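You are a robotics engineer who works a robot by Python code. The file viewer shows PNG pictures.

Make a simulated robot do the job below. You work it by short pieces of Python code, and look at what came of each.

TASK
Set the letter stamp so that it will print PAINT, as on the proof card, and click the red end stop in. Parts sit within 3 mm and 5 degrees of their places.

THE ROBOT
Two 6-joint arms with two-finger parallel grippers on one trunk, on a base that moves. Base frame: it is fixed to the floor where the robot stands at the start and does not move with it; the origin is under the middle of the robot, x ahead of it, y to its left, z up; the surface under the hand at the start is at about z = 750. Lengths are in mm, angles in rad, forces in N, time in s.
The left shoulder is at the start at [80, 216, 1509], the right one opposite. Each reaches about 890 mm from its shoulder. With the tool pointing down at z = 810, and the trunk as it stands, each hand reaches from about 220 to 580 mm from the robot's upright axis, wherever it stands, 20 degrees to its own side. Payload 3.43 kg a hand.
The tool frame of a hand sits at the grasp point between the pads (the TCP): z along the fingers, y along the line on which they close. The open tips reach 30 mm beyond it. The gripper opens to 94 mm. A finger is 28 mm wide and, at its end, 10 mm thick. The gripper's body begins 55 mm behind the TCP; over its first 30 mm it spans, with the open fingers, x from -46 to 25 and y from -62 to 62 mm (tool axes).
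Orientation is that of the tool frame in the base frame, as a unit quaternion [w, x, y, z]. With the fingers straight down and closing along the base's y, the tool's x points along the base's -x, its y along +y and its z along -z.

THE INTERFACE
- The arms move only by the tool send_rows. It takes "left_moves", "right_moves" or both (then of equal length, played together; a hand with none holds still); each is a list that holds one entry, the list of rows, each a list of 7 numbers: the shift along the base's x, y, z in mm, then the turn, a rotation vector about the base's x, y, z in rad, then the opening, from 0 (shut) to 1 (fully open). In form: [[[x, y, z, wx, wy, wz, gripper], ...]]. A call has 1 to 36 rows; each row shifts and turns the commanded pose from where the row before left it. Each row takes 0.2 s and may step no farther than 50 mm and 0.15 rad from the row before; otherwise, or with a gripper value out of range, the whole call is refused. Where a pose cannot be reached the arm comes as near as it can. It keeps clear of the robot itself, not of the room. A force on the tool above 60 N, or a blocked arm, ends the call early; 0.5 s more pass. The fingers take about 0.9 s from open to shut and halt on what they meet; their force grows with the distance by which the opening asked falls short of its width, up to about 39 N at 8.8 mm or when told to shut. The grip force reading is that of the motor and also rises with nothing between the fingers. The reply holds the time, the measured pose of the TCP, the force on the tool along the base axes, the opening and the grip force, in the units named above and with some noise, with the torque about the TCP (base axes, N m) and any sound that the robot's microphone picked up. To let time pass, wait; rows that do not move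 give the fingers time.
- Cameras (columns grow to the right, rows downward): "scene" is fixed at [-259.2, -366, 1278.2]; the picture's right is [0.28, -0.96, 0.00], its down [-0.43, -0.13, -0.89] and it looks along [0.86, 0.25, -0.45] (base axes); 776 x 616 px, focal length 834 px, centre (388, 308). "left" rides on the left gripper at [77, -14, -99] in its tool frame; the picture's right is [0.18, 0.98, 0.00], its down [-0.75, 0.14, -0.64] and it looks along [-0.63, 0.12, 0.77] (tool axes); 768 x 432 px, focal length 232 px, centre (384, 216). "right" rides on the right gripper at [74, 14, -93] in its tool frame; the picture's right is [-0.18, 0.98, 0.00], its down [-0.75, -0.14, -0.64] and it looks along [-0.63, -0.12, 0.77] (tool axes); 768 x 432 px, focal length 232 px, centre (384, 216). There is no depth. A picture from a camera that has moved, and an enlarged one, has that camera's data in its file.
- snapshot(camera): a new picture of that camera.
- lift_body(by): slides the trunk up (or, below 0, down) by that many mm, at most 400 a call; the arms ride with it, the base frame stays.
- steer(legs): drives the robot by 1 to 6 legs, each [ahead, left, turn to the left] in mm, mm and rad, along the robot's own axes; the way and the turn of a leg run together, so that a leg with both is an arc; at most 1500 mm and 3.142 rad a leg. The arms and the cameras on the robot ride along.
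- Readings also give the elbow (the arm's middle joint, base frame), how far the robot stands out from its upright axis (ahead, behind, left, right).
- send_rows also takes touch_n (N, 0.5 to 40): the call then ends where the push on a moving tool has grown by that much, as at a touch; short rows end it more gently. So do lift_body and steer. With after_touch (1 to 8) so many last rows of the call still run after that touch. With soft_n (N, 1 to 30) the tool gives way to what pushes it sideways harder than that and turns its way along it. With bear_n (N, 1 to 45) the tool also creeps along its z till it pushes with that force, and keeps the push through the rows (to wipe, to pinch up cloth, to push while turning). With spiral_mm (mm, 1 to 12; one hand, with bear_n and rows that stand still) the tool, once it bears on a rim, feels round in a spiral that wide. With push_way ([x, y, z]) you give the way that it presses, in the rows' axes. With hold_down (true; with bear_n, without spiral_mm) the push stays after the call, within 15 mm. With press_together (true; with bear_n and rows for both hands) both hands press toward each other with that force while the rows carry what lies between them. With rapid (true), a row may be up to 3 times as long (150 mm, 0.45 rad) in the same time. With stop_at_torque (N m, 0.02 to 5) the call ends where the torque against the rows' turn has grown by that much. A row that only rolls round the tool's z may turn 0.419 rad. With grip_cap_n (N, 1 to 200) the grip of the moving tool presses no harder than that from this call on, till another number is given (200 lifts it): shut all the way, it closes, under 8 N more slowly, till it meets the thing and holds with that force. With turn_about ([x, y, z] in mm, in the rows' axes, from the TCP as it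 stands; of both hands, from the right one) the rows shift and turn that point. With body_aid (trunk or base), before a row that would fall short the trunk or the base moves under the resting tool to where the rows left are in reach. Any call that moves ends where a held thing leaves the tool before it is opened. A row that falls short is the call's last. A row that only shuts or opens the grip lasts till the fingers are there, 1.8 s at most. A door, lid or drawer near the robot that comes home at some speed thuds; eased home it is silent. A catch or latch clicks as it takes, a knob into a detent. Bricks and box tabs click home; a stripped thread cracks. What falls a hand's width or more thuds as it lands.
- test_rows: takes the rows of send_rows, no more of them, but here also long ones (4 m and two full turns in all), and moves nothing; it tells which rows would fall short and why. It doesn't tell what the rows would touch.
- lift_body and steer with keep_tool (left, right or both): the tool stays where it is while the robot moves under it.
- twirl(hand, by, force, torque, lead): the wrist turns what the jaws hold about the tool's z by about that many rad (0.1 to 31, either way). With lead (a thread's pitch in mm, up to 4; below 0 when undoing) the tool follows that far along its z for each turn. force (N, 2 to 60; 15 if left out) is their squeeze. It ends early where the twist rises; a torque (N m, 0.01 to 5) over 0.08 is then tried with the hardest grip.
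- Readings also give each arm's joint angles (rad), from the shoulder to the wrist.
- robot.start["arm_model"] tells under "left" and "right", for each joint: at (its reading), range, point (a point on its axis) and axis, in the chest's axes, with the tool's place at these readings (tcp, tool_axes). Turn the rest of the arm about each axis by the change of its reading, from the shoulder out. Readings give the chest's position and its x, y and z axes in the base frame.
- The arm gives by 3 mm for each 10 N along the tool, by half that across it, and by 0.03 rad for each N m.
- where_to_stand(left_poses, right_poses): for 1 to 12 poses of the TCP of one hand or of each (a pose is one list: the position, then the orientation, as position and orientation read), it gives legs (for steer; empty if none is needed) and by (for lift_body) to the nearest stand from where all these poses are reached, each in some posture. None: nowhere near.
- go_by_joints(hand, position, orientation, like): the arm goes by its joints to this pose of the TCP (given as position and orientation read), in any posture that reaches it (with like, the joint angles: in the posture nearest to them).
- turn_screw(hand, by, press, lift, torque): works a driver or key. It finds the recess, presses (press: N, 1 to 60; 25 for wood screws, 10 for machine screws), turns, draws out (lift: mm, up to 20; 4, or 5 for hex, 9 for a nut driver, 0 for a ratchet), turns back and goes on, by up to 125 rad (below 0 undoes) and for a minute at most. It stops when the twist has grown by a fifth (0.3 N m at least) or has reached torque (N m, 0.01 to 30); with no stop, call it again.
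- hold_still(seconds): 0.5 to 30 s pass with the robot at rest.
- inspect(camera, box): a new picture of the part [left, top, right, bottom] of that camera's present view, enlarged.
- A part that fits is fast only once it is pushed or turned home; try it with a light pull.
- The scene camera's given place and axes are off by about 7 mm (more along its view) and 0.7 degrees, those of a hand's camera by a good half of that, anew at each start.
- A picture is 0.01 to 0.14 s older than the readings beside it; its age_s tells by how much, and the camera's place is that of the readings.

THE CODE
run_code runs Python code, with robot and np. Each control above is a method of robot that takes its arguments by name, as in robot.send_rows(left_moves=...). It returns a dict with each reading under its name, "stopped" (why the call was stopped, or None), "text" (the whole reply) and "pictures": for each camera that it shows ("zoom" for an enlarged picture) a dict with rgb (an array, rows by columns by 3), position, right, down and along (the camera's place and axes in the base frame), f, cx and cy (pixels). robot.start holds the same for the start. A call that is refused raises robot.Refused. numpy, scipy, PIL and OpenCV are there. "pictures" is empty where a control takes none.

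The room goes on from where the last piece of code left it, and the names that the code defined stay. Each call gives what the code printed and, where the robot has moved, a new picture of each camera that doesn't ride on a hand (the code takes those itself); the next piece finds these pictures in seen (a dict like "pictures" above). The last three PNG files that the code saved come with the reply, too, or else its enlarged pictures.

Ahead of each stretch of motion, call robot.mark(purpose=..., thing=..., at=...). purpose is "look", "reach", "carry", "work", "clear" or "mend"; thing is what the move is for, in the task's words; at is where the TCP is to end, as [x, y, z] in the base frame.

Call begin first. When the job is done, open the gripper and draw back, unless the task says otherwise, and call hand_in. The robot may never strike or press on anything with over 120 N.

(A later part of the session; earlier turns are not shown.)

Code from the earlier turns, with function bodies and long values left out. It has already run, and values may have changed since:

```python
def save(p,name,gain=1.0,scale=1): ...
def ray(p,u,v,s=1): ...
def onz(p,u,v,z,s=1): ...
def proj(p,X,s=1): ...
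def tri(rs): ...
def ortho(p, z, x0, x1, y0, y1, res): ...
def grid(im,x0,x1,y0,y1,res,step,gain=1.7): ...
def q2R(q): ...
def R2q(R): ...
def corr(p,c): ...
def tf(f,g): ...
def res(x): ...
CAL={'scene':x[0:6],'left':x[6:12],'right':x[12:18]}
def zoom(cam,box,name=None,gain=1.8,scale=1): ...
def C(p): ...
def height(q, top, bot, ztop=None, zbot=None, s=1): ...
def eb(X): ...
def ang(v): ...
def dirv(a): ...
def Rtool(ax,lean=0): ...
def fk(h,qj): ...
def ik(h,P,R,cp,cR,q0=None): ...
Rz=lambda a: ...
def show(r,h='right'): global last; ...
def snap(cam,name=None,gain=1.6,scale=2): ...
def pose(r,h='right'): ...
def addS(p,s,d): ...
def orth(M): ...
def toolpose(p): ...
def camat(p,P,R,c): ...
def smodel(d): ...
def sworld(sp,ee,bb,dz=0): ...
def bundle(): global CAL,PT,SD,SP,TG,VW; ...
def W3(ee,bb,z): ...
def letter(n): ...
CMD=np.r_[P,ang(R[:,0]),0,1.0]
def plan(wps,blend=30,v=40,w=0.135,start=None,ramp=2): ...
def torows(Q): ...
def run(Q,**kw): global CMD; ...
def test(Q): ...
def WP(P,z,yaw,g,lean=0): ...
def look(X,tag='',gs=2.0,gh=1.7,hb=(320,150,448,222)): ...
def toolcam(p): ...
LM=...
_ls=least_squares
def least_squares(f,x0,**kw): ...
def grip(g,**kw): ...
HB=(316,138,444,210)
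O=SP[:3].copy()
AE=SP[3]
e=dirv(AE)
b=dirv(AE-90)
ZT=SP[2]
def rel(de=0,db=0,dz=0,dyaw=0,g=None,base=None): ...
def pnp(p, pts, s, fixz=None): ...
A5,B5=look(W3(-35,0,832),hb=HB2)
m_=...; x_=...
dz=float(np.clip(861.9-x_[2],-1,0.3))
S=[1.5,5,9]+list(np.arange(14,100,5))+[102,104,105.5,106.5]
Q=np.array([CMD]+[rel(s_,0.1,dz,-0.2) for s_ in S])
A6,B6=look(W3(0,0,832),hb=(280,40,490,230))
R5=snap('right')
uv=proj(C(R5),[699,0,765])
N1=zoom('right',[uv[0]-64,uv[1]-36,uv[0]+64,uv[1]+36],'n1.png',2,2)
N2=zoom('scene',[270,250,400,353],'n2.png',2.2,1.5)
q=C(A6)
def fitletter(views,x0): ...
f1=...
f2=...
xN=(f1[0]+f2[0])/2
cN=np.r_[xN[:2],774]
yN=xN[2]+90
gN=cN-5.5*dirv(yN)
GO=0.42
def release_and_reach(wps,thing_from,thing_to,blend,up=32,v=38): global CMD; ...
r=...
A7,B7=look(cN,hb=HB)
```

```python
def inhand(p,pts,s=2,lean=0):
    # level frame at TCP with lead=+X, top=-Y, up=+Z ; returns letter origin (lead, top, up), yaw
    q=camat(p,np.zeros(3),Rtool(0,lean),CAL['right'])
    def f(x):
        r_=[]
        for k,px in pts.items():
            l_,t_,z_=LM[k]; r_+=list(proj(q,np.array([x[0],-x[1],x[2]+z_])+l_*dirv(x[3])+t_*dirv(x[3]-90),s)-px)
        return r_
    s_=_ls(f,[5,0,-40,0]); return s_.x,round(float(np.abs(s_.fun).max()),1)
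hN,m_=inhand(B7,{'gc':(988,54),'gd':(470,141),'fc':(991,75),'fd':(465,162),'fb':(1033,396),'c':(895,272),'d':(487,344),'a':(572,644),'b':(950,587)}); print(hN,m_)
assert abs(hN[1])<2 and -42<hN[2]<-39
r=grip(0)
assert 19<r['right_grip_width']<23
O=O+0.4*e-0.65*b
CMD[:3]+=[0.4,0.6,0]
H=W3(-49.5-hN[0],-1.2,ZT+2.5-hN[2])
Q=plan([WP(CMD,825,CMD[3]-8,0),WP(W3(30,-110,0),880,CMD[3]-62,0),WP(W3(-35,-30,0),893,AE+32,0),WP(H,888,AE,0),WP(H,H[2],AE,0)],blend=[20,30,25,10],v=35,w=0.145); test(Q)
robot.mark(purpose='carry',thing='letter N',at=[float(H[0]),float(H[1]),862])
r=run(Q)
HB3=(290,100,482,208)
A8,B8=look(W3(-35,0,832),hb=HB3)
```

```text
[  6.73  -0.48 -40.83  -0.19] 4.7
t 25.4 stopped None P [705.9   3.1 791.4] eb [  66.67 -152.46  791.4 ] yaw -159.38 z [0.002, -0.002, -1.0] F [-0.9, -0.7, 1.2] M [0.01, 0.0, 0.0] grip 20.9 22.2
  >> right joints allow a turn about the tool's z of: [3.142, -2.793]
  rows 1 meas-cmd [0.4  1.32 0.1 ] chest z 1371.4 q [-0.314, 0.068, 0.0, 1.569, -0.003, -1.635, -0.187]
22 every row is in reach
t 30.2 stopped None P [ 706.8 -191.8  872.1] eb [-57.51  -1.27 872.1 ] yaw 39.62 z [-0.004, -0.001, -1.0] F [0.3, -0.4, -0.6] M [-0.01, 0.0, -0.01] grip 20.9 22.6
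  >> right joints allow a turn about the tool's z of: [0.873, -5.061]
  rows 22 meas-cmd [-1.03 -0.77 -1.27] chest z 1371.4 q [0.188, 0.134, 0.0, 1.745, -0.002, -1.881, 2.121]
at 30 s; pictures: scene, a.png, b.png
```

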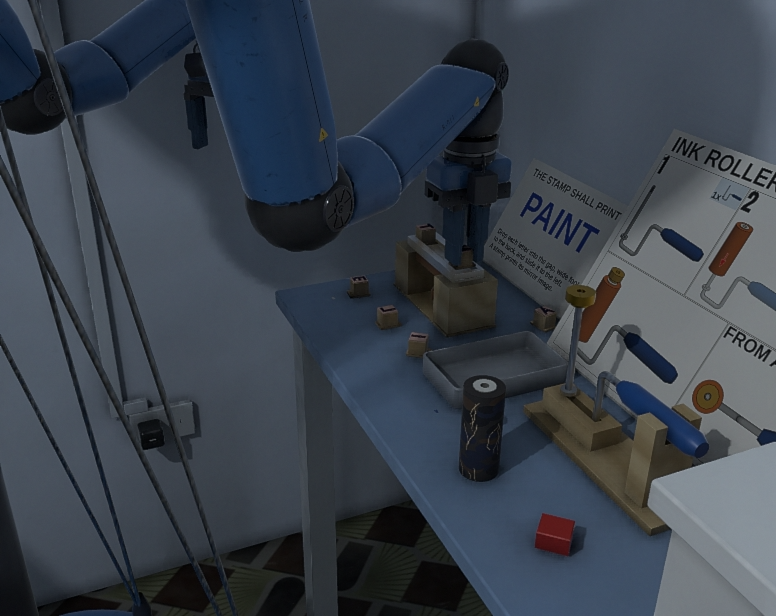

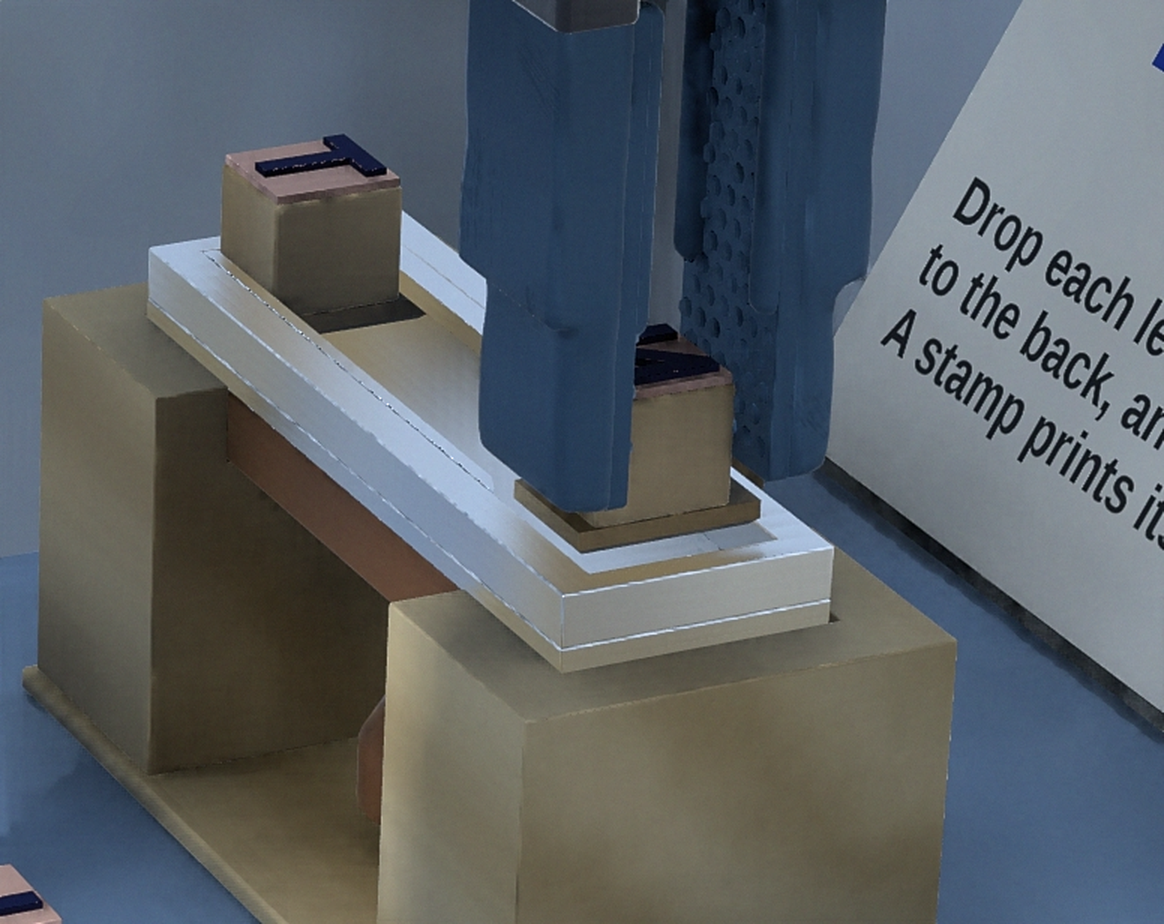

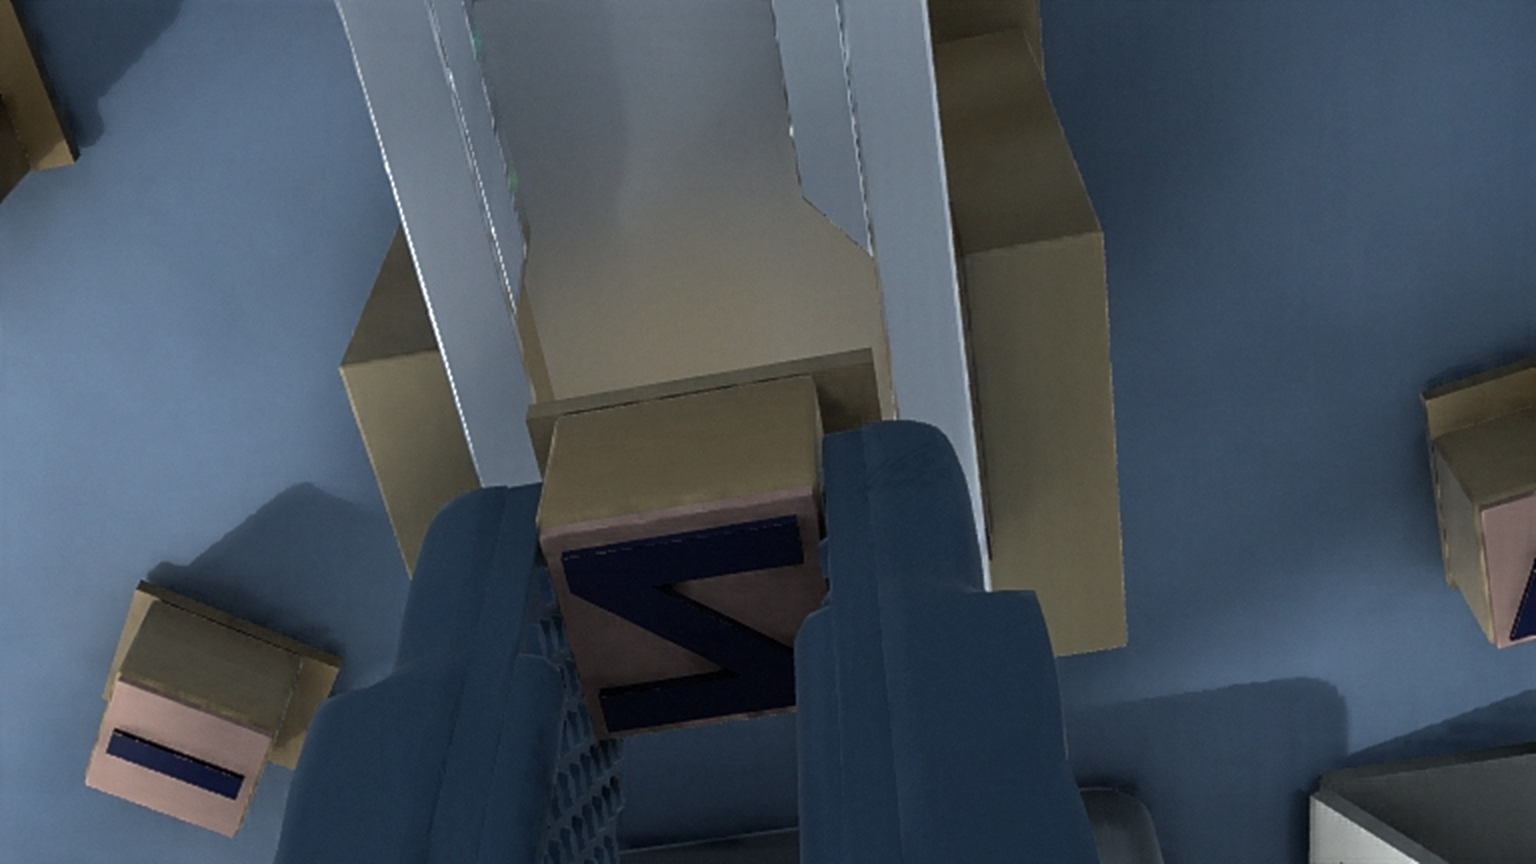

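```python
def relfit(A,sa,la,B,sb,lb,model=None,lean=0):
    model=model or LM; m=smodel(SD); P0,R0_=toolpose(B); t0=eb(P0); y0=ang(R0_[:,0]); qa=C(A)
    def LP(x,k):
        l_,t_,z_=model[k]; return W3(x[0],x[1],x[2]+z_)+l_*dirv(AE+x[3])+t_*dirv(AE+x[3]-90)
    def f(x):
        r_=[]; sh=x[8]*e+x[9]*b+[0,0,x[10]]
        qb=camat(B,W3(*x[4:7]),Rz(x[7]-y0)@R0_,CAL['right'])
        for k,px in sa.items(): r_+=list(proj(qa,W3(*m[k],ZT)+sh,1.5)-px)
        for k,px in la.items(): r_+=list(proj(qa,LP(x,k)+sh,1.5)-px)
        for k,px in sb:
            if k in m: r_+=list((proj(qb,W3(*m[k],ZT),2)-px)/3)
            else: r_.append((eb(onz(qb,*px,ZT,2))[1]-k)*7)
        for k,px in lb.items(): r_+=list((proj(qb,LP(x,k),2)-px)/1.5)
        r_+=list((x[4:7]-t0)/1.0)+[x[8]/1,x[9]/1,x[10]/.3]
        return r_
    s_=_ls(f,np.r_[-50,-1.3,832,0,t0,y0,0,0,0]); x=s_.x
    print('part e,b,z,yaw',x[:4],'tool',x[4:8],'stamp shift',x[8:],'maxres %.1f'%np.abs(s_.fun).max()); return x
x8=relfit(A8,{'fn':(563,594),'bn':(833,547),'ff':(149,247),'gfn':(587,573),'gbn':(776,539)},{'ga':(581,552),'gb':(760,519),'fa':(581,533),'fb':(761,500),'gd':(514,497)},
 B8,[('lbr',(873,257)),('lbt',(803,198)),('lfr',(515,314)),(15.2,(838,5)),(15.2,(897,415)),(-15.2,(430,5)),(-15.2,(531,380)),(21.85,(931,5)),(21.85,(988,550)),(-21.85,(348,40)),(-21.85,(478,480))],{'gc':(871,348),'gd':(529,406),'fc':(873,363),'fd':(526,421),'d':(545,542),'c':(817,494)})
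print('foot centre b',x8[1]+1.3)
```

```text
part e,b,z,yaw [-51.66  -1.77 832.18   0.38] tool [-57.72  -1.9  872.41  39.92] stamp shift [0.09 0.04 0.04] maxres 2.5
foot centre b -0.46759982876504536
at 30 s; pictures: none, as the robot has not moved
```

```python
def drop(x,bias=0.1,etarget=-49.5,zf=822.2,tn=4):
    db=-(x[1]+1.3)+bias; de=etarget-x[0]; dz=zf-x[2]; dy=-x[3]*0.5
    Q=np.array([CMD,rel(de,db,-0.3,dy),rel(de,db,-1.5,dy)]+[rel(de,db,z_,dy) for z_ in np.linspace(-1.5,dz,5)[1:]])
    return run(Q,touch_n=tn)
r=drop(x8)
A9,B9=look(W3(-35,0,832),hb=HB3)
```

```text
t 31.7 stopped None P [ 710.4 -190.2  864.3] eb [-53.72  -0.2  864.3 ] yaw 39.88 z [-0.004, 0.001, -1.0] F [0.0, -0.2, 0.6] M [0.05, 0.02, 0.01] grip 20.9 22.3
  >> right joints allow a turn about the tool's z of: [0.873, -5.061]
  rows 6 meas-cmd [ 0.55 -0.11  0.91] chest z 1371.4 q [0.183, 0.136, 0.0, 1.716, -0.002, -1.854, 2.124]
at 32 s; pictures: scene, a.png, b.png
```

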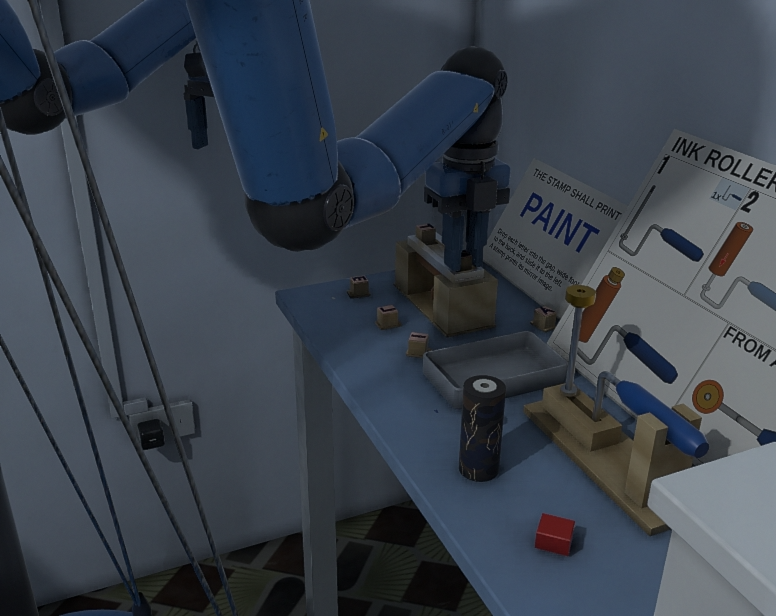

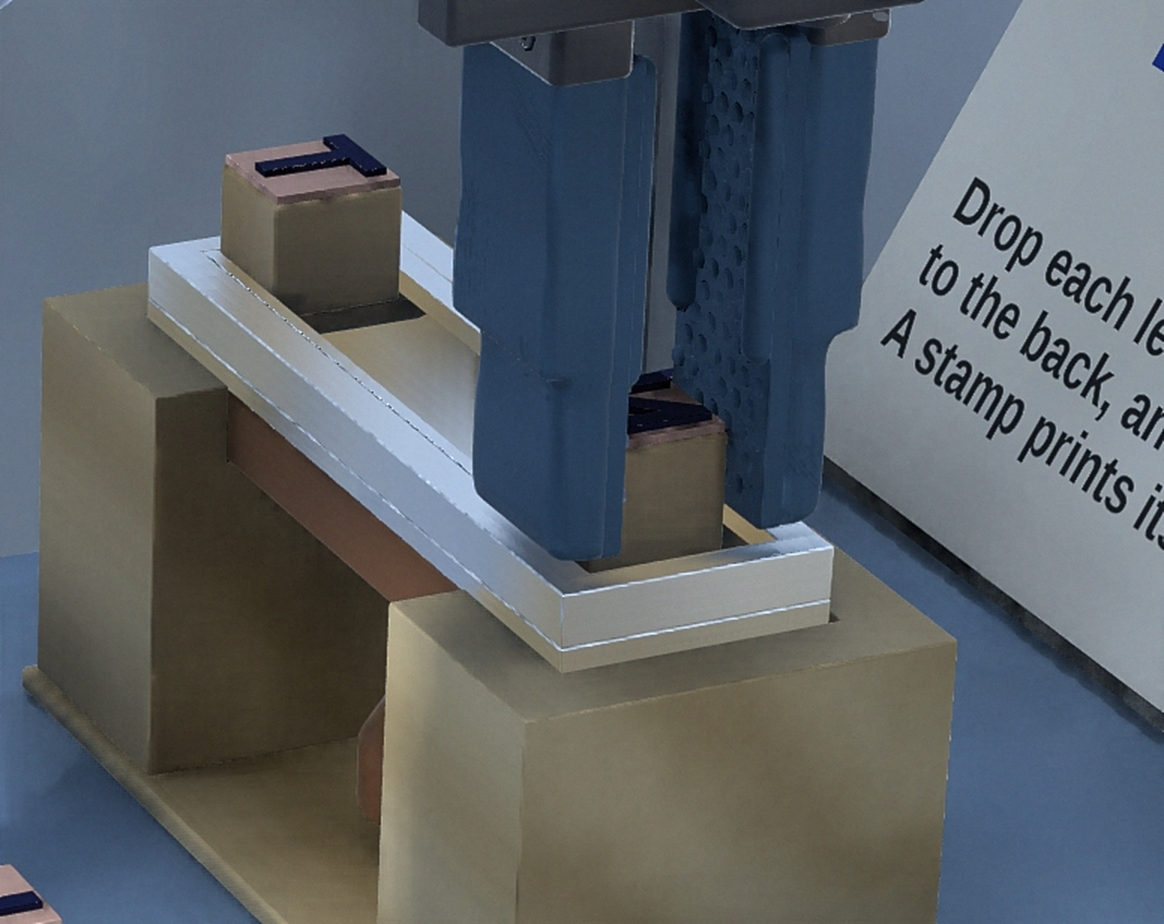

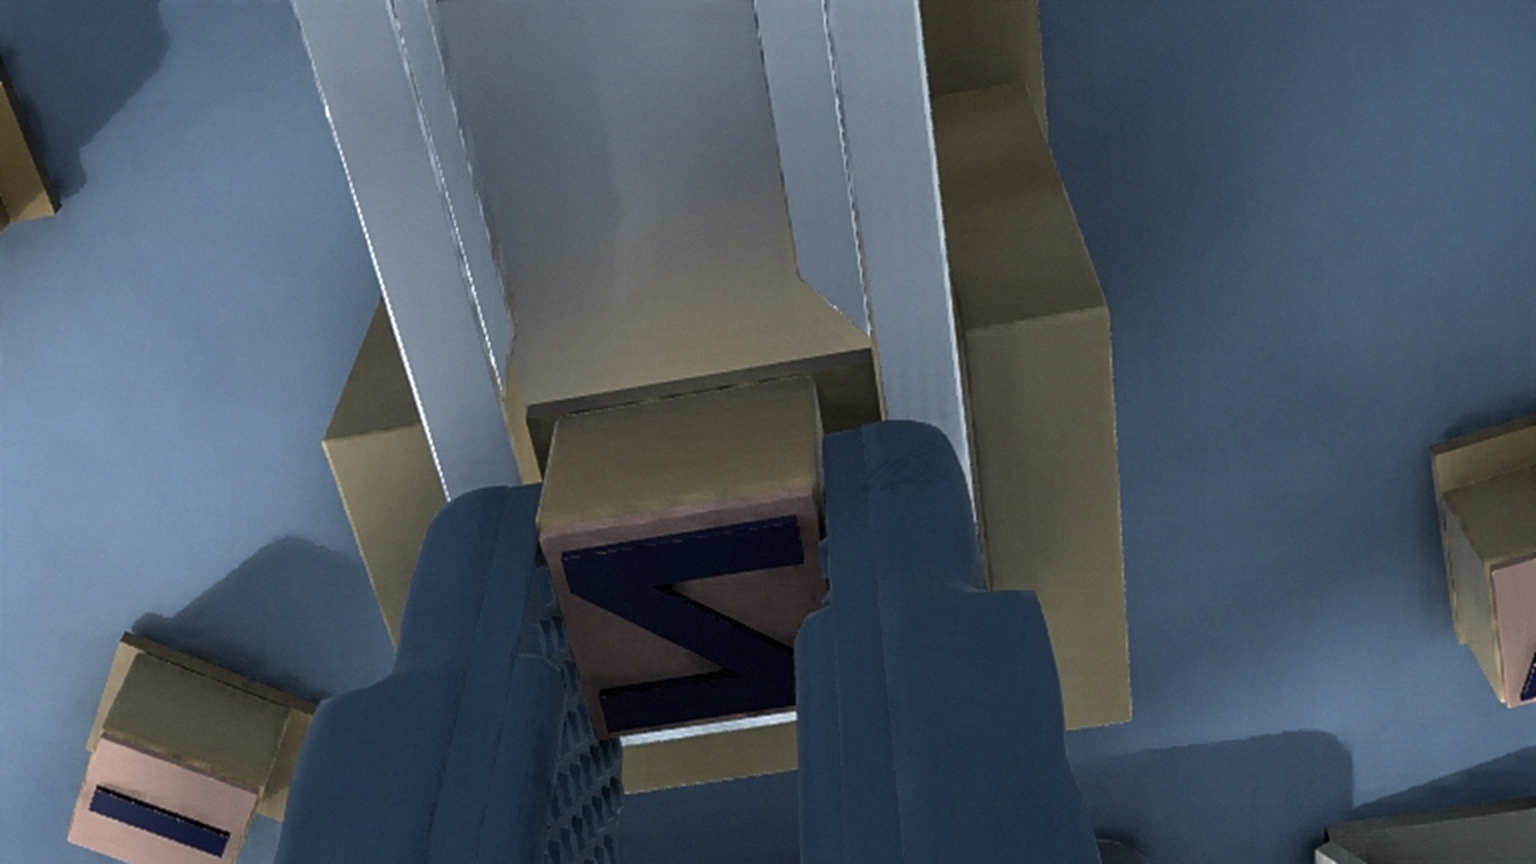

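```python
SA={'fn':(563,594),'bn':(833,547),'ff':(149,247),'gfn':(587,573),'gbn':(776,539)}
x9=relfit(A9,SA,{'b':(725,420)},B9,[('lbr',(870,337)),('lbt',(798,277)),('lfr',(502,392)),(15.2,(823,5)),(15.2,(884,415)),(-15.2,(389,5)),(-15.2,(523,480)),(21.85,(920,5)),(21.85,(969,470)),(-21.85,(294,5)),(-21.85,(447,498))],{'gc':(871,348),'gd':(529,406),'fc':(873,363),'fd':(526,421),'d':(545,542),'c':(817,494)})
print('T top corners',[eb(onz(C(A9),*p,821.7+23.5,1.5)) for p in [(277,194),(400,175),(225,154)]])
def slide(x,eend,thing,over=1.5,zf=822.2,tn=4):
    d=eend-x[0]; dz=float(np.clip(zf-x[2],-1.5,.5)); db=float(np.clip(-(x[1]+1.3)+0.25,-.5,.5))
    S=[1.5,5]+list(np.linspace(5,d-3,int(np.ceil((d-8)/5))+1)[1:])+[d-0.7,d+over]
    Q=np.array([CMD]+[rel(s_,db,dz) for s_ in S])
    robot.mark(purpose='work',thing=thing,at=[float(v) for v in Q[-2,:3]])
    r=run(Q,touch_n=tn)
    if r['stopped']: CMD[:3]+=e*((np.array(r['right_position'])-CMD[:3])@e)
    return r
r=slide(x9,34.5,'letter N')
A10,B10=look(W3(-35,0,832),hb=HB3)
```

```text
part e,b,z,yaw [-48.68  -0.83 823.47   0.14] tool [-54.58  -0.89 864.07  39.84] stamp shift [ 0.03 -0.02  0.06] maxres 2.3
T top corners [array([ 48.36, -10.42, 845.2 ]), array([ 48.15,  10.58, 845.2 ]), array([ 66.43, -10.73, 845.2 ])]
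t 32.9 stopped stopped in row 4 (right hand): the force on the tool changed by as much as was asked; the commanded pose now lies on the row's line, as far along as the tool got P [ 713.5 -187.6  863.2] eb [-49.68  -0.22 863.2 ] yaw 39.77 z [0.0, 0.0, -1.0] F [0.6, 0.7, 3.4] M [0.04, -0.01, -0.04] grip 20.9 22.0
  >> right joints allow a turn about the tool's z of: [0.873, -5.061]
  >> stopped in row 4 (right hand): the force on the tool changed by as much as was asked; the commanded pose now lies on the row's line, as far along as the tool got
  rows 20 meas-cmd [-61.37 -51.77   1.08] chest z 1371.4 q [0.175, 0.14, 0.0, 1.707, 0.0, -1.847, 2.133]
at 33 s; pictures: scene, a.png, b.png
```

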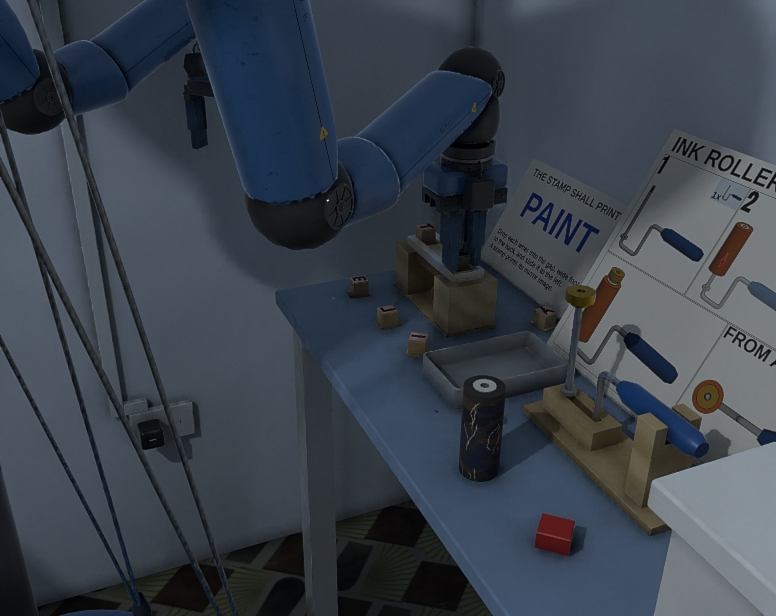

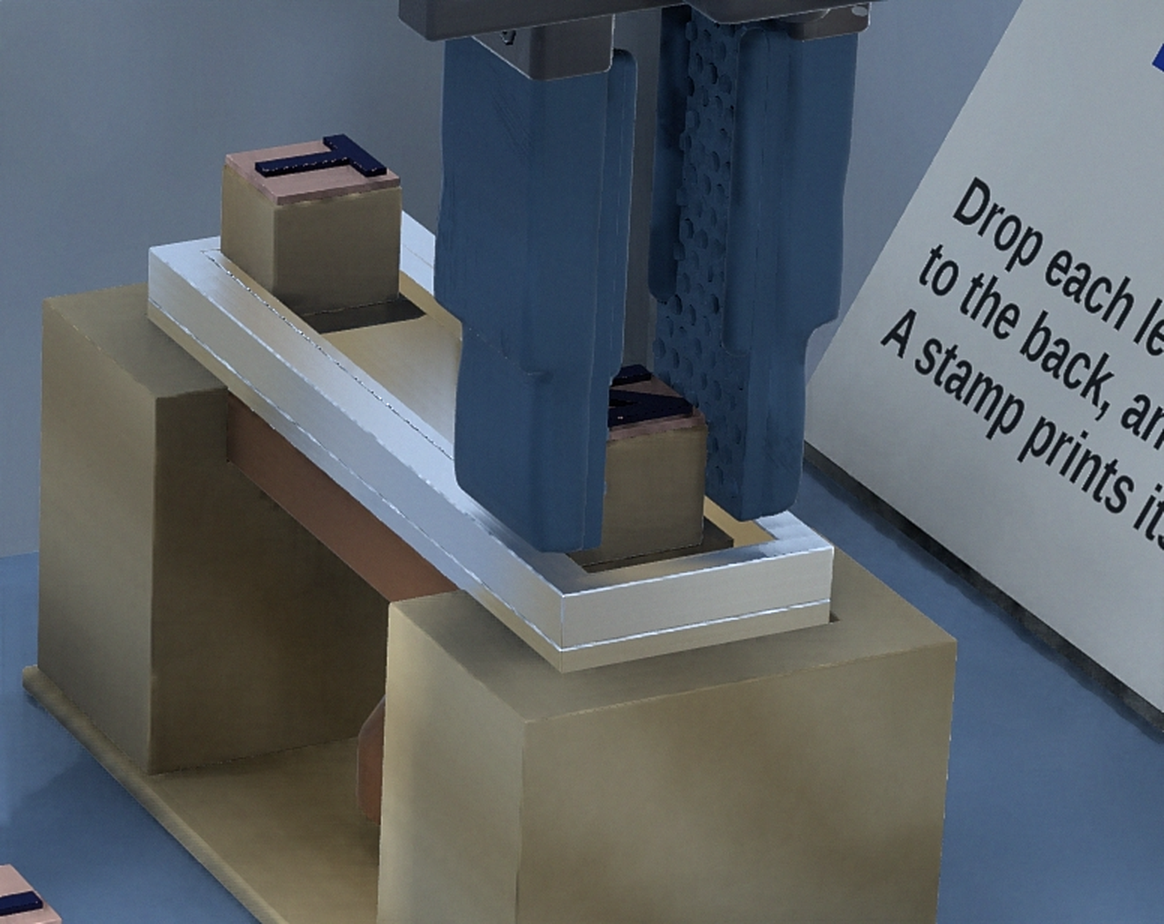

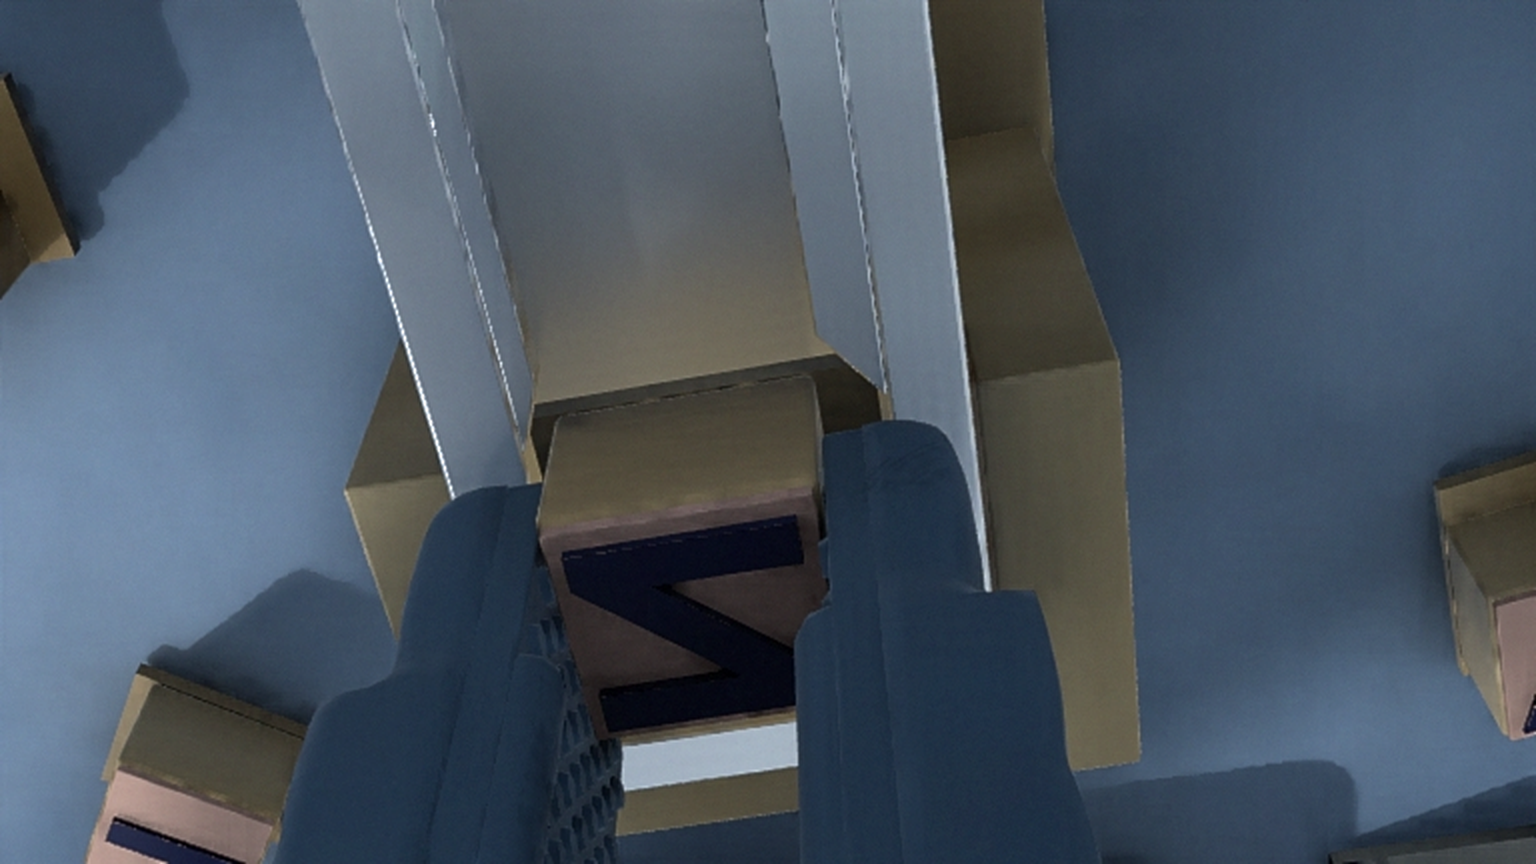

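```python
x10=relfit(A10,SA,{'b':(706,414)},B10,[('lbr',(887,395)),('lbt',(816,336)),('lfr',(523,451)),(15.2,(833,5)),(-15.2,(400,5)),(21.85,(930,5)),(21.85,(989,560)),(-21.85,(303,5)),(-21.85,(452,498))],{'gd':(529,406),'d':(545,542),'c':(817,494)})
ZF=823.2
d=34.5-x10[0]; S=[1.5,5]+list(np.linspace(5,d-3,int(np.ceil((d-8)/5))+1)[1:])+[d-0.7,d+1.2]
Q=np.array([CMD]+[rel(s_,0.2,1.2) for s_ in S])
r=run(Q,touch_n=5)
if r['stopped']: CMD[:3]+=e*((np.array(r['right_position'])-CMD[:3])@e)
A11,B11=look(W3(-35,0,832),hb=HB3)
```

```text
part e,b,z,yaw [-43.98  -1.32 822.62   0.49] tool [-50.1   -1.58 862.91  40.  ] stamp shift [ 0.02 -0.02  0.05] maxres 1.8
t 37.1 stopped None P [ 773.2 -136.8  862.8] eb [ 28.71  -1.18 862.8 ] yaw 39.26 z [-0.004, 0.001, -1.0] F [0.8, -0.1, 0.8] M [-0.02, 0.04, 0.0] grip 20.9 22.5
  >> right joints allow a turn about the tool's z of: [0.698, -5.236]
  rows 19 meas-cmd [-1.33 -0.43 -0.52] chest z 1371.4 q [0.024, 0.271, 0.0, 1.531, 0.0, -1.805, 2.29]
at 37 s; pictures: scene, a.png, b.png
```

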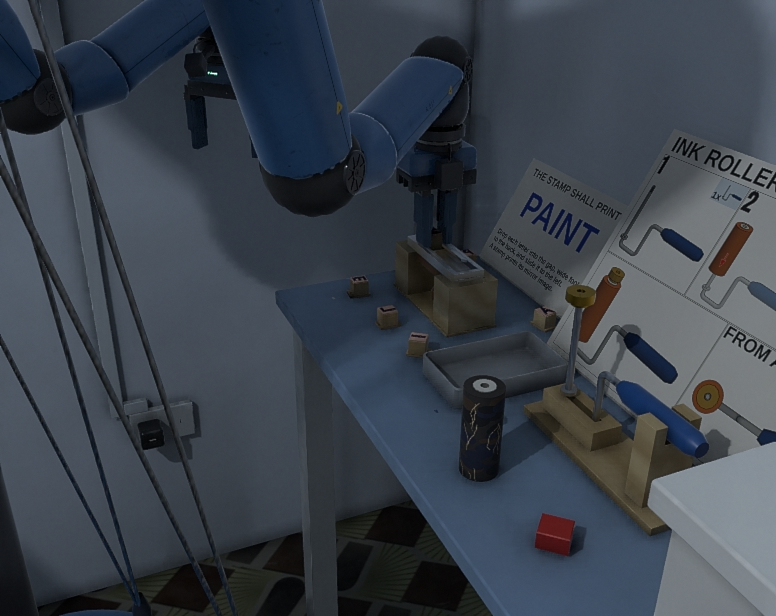

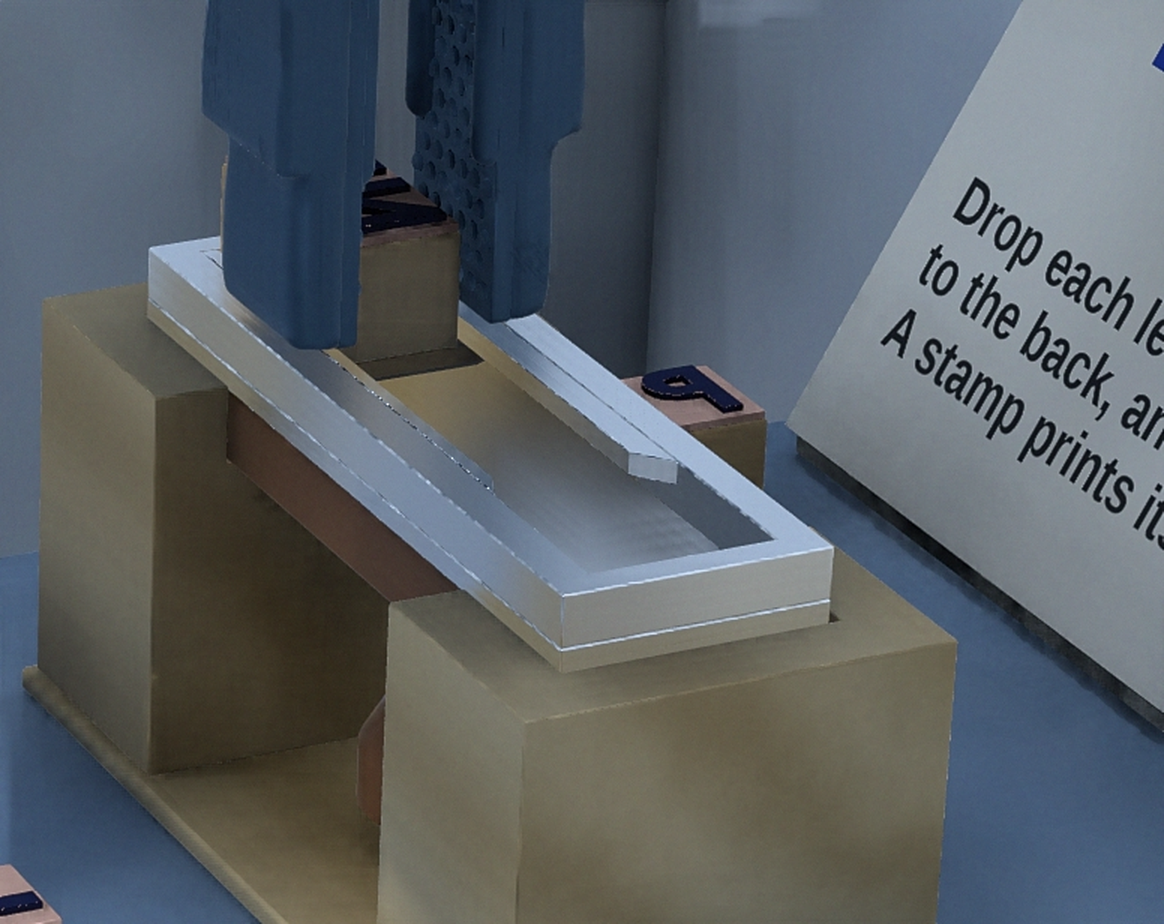

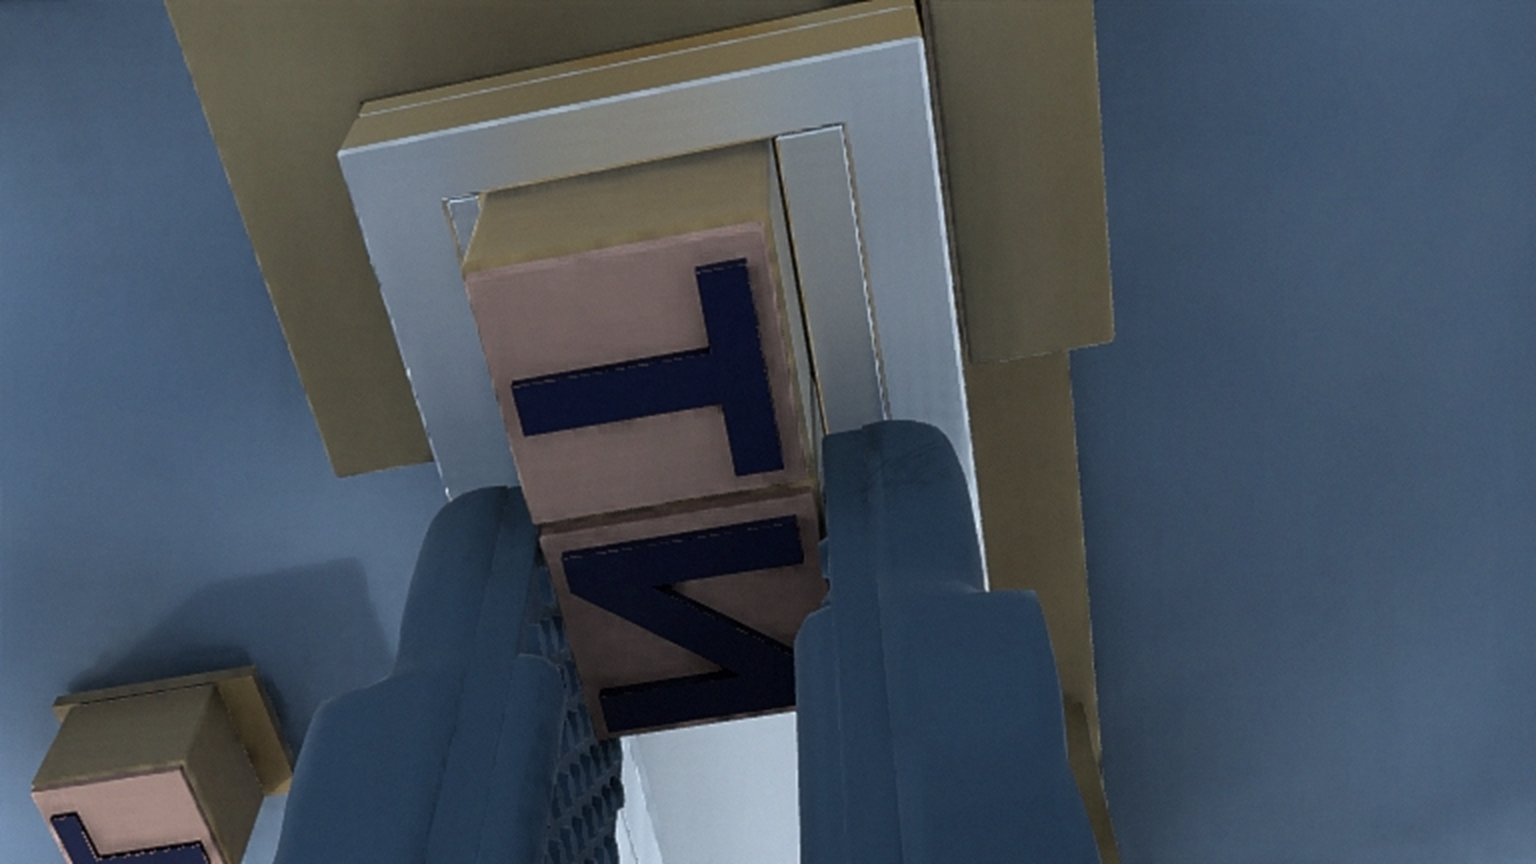

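```python
CMD[:3]=(CMD[:3]*2+np.array(r['right_position'])+toolpose(B11)[0])/4
cI,aI=letter('I'); print(cI,aI); yI=aI+90; gI=cI-5.5*dirv(yI)
r=release_and_reach([WP(W3(-85,-55,0),890,yI+5,GO),WP(gI,845,yI,0.40),WP(gI,791.3,yI,0.40)],'letter N','letter I',[12,30,25],up=36)
A12,B12=look(cI,hb=HB)
```

```text
[ 613.28 -157.13  773.86] -86.71395266443203
t 37.8 stopped None P [ 773.6 -136.8  862.4] eb [ 29.01  -0.92 862.4 ] yaw 39.26 z [-0.004, 0.001, -1.0] F [1.4, -0.3, 0.3] M [0.01, 0.01, -0.02] grip 38.8 0.0
  >> right joints allow a turn about the tool's z of: [0.698, -5.236]
  rows 1 meas-cmd [-0.1  -0.11 -0.77] chest z 1371.4 q [0.024, 0.272, 0.0, 1.529, 0.0, -1.803, 2.29]
10 every row is in reach
t 40.3 stopped None P [ 606.  -158.2  790.5] eb [-113.62  -91.5   790.5 ] yaw 3.21 z [-0.004, 0.002, -1.0] F [0.1, 0.9, -0.6] M [0.01, -0.01, 0.03] grip 38.8 0.0
  >> right joints allow a turn about the tool's z of: [0.175, -5.76]
  rows 10 meas-cmd [-1.78 -0.76 -0.8 ] chest z 1371.4 q [0.19, -0.173, 0.0, 1.824, 0.0, -1.653, 2.756]
at 40 s; pictures: scene, a.png, b.png
```

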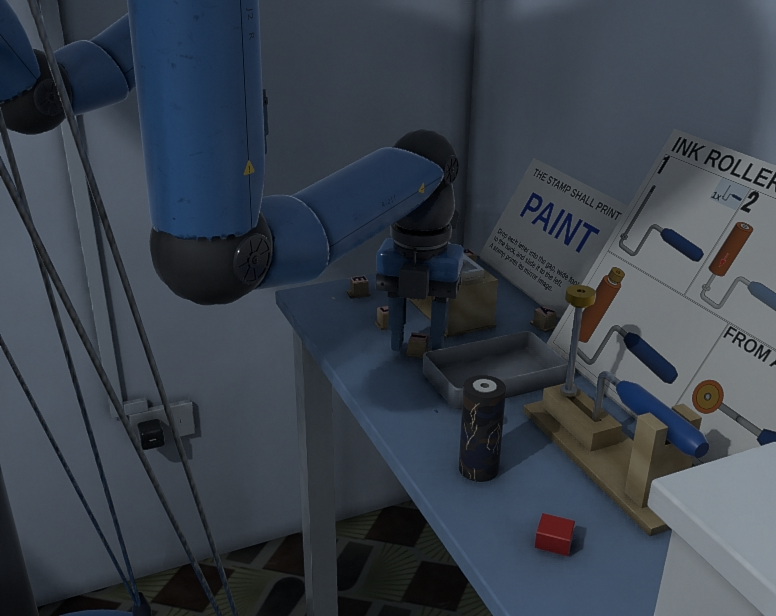

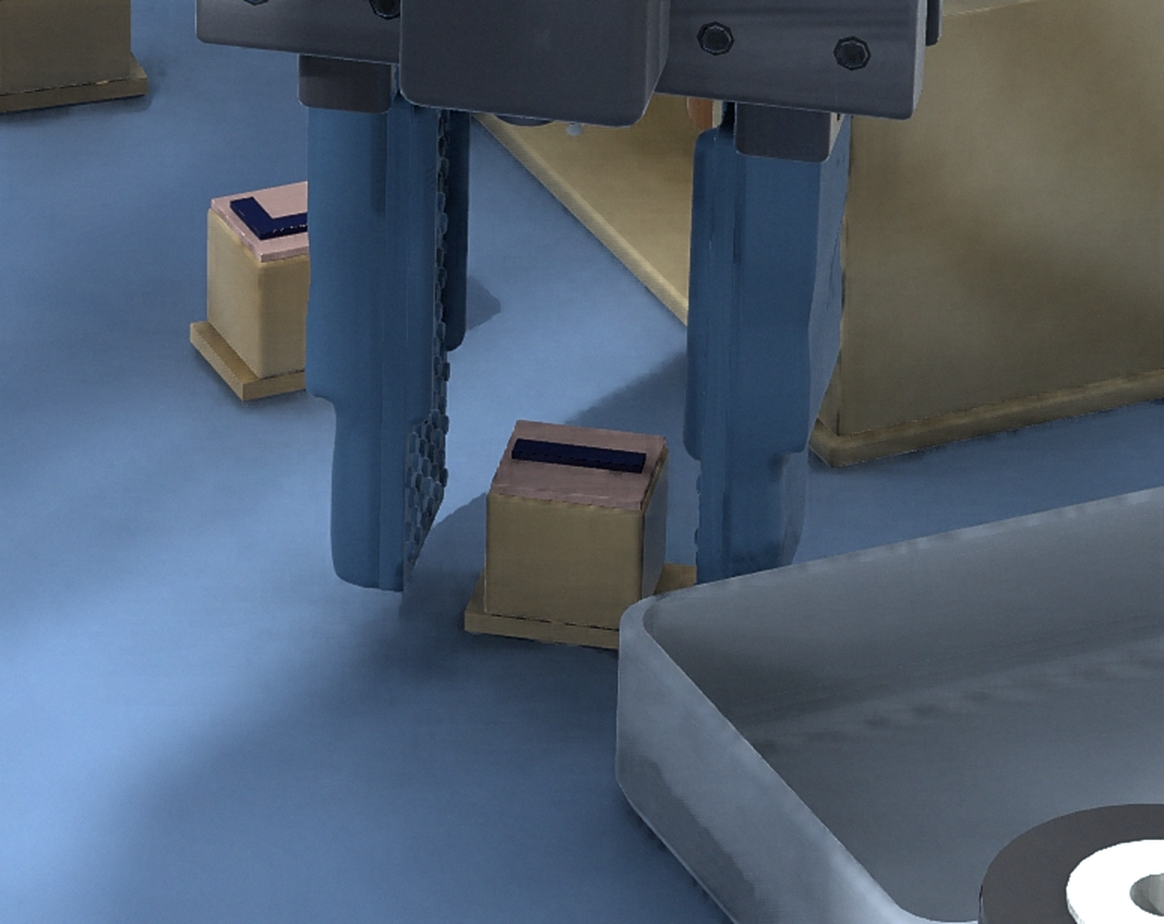

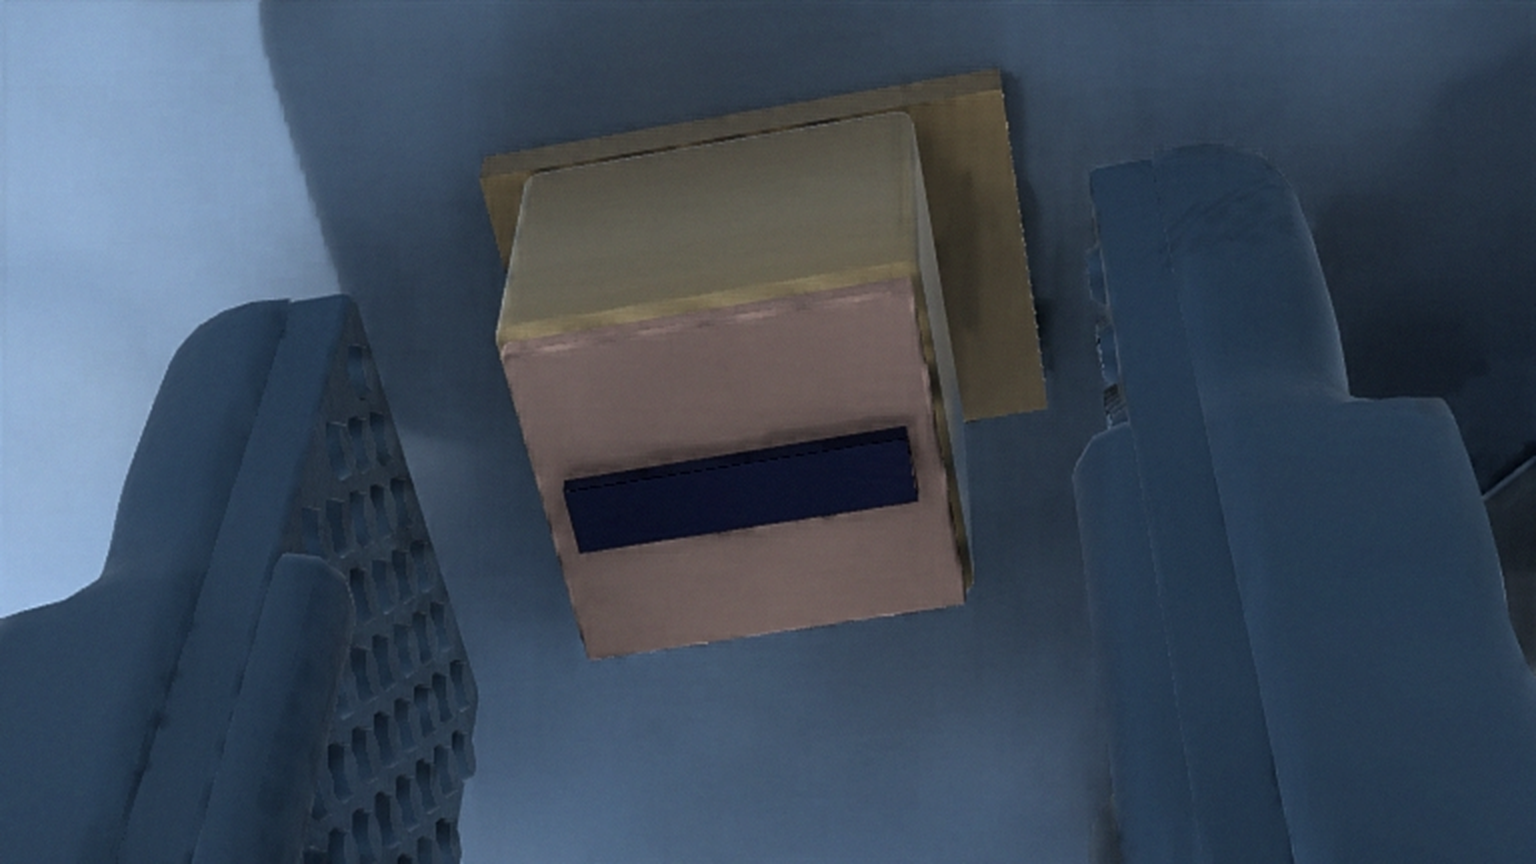

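```python
hI,m_=inhand(B12,{'gc':(1000,68),'gd':(485,157),'fc':(1003,89),'fd':(480,178),'fb':(1046,408),'c':(909,287),'d':(503,360),'a':(590,659),'b':(966,602)}); print(hI,m_)
r=grip(0); assert 19<r['right_grip_width']<23
CMD[:3]+=[-0.3,-0.1,-0.3]
H=W3(-49.5-(hI[0]-0.6),-1.1,ZT+2.3-hI[2])
Q=plan([WP(CMD,875,CMD[3]+12,0),WP(W3(-80,-45,0),890,AE-10,0),WP(H,887,AE,0),WP(H,H[2],AE,0)],blend=[25,20,10],v=35); test(Q)
robot.mark(purpose='carry',thing='letter I',at=[float(H[0]),float(H[1]),863])
r=run(Q)
A13,B13=look(W3(-35,0,832),hb=HB3)
```

```text
[  5.75   0.16 -40.75   0.14] 3.5
t 41.7 stopped None P [ 606.3 -158.2  790.7] eb [-113.38  -91.31  790.7 ] yaw 3.21 z [-0.004, 0.002, -1.0] F [-0.7, -0.2, 0.6] M [0.02, 0.0, 0.02] grip 21.1 22.6
  >> right joints allow a turn about the tool's z of: [0.175, -5.76]
  rows 1 meas-cmd [-1.48 -0.76 -0.6 ] chest z 1371.4 q [0.19, -0.171, 0.0, 1.824, 0.0, -1.655, 2.756]
8 every row is in reach
t 43.8 stopped None P [ 708.4 -190.5  873.9] eb [-55.45  -1.24 873.9 ] yaw 39.62 z [-0.001, 0.002, -1.0] F [-0.4, 0.4, -1.4] M [-0.01, -0.01, 0.0] grip 21.1 22.3
  >> right joints allow a turn about the tool's z of: [0.873, -5.061]
  rows 8 meas-cmd [-0.71 -0.4   0.81] chest z 1371.4 q [0.183, 0.138, 0.0, 1.744, 0.002, -1.881, 2.129]
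at 44 s; pictures: scene, a.png, b.png
```

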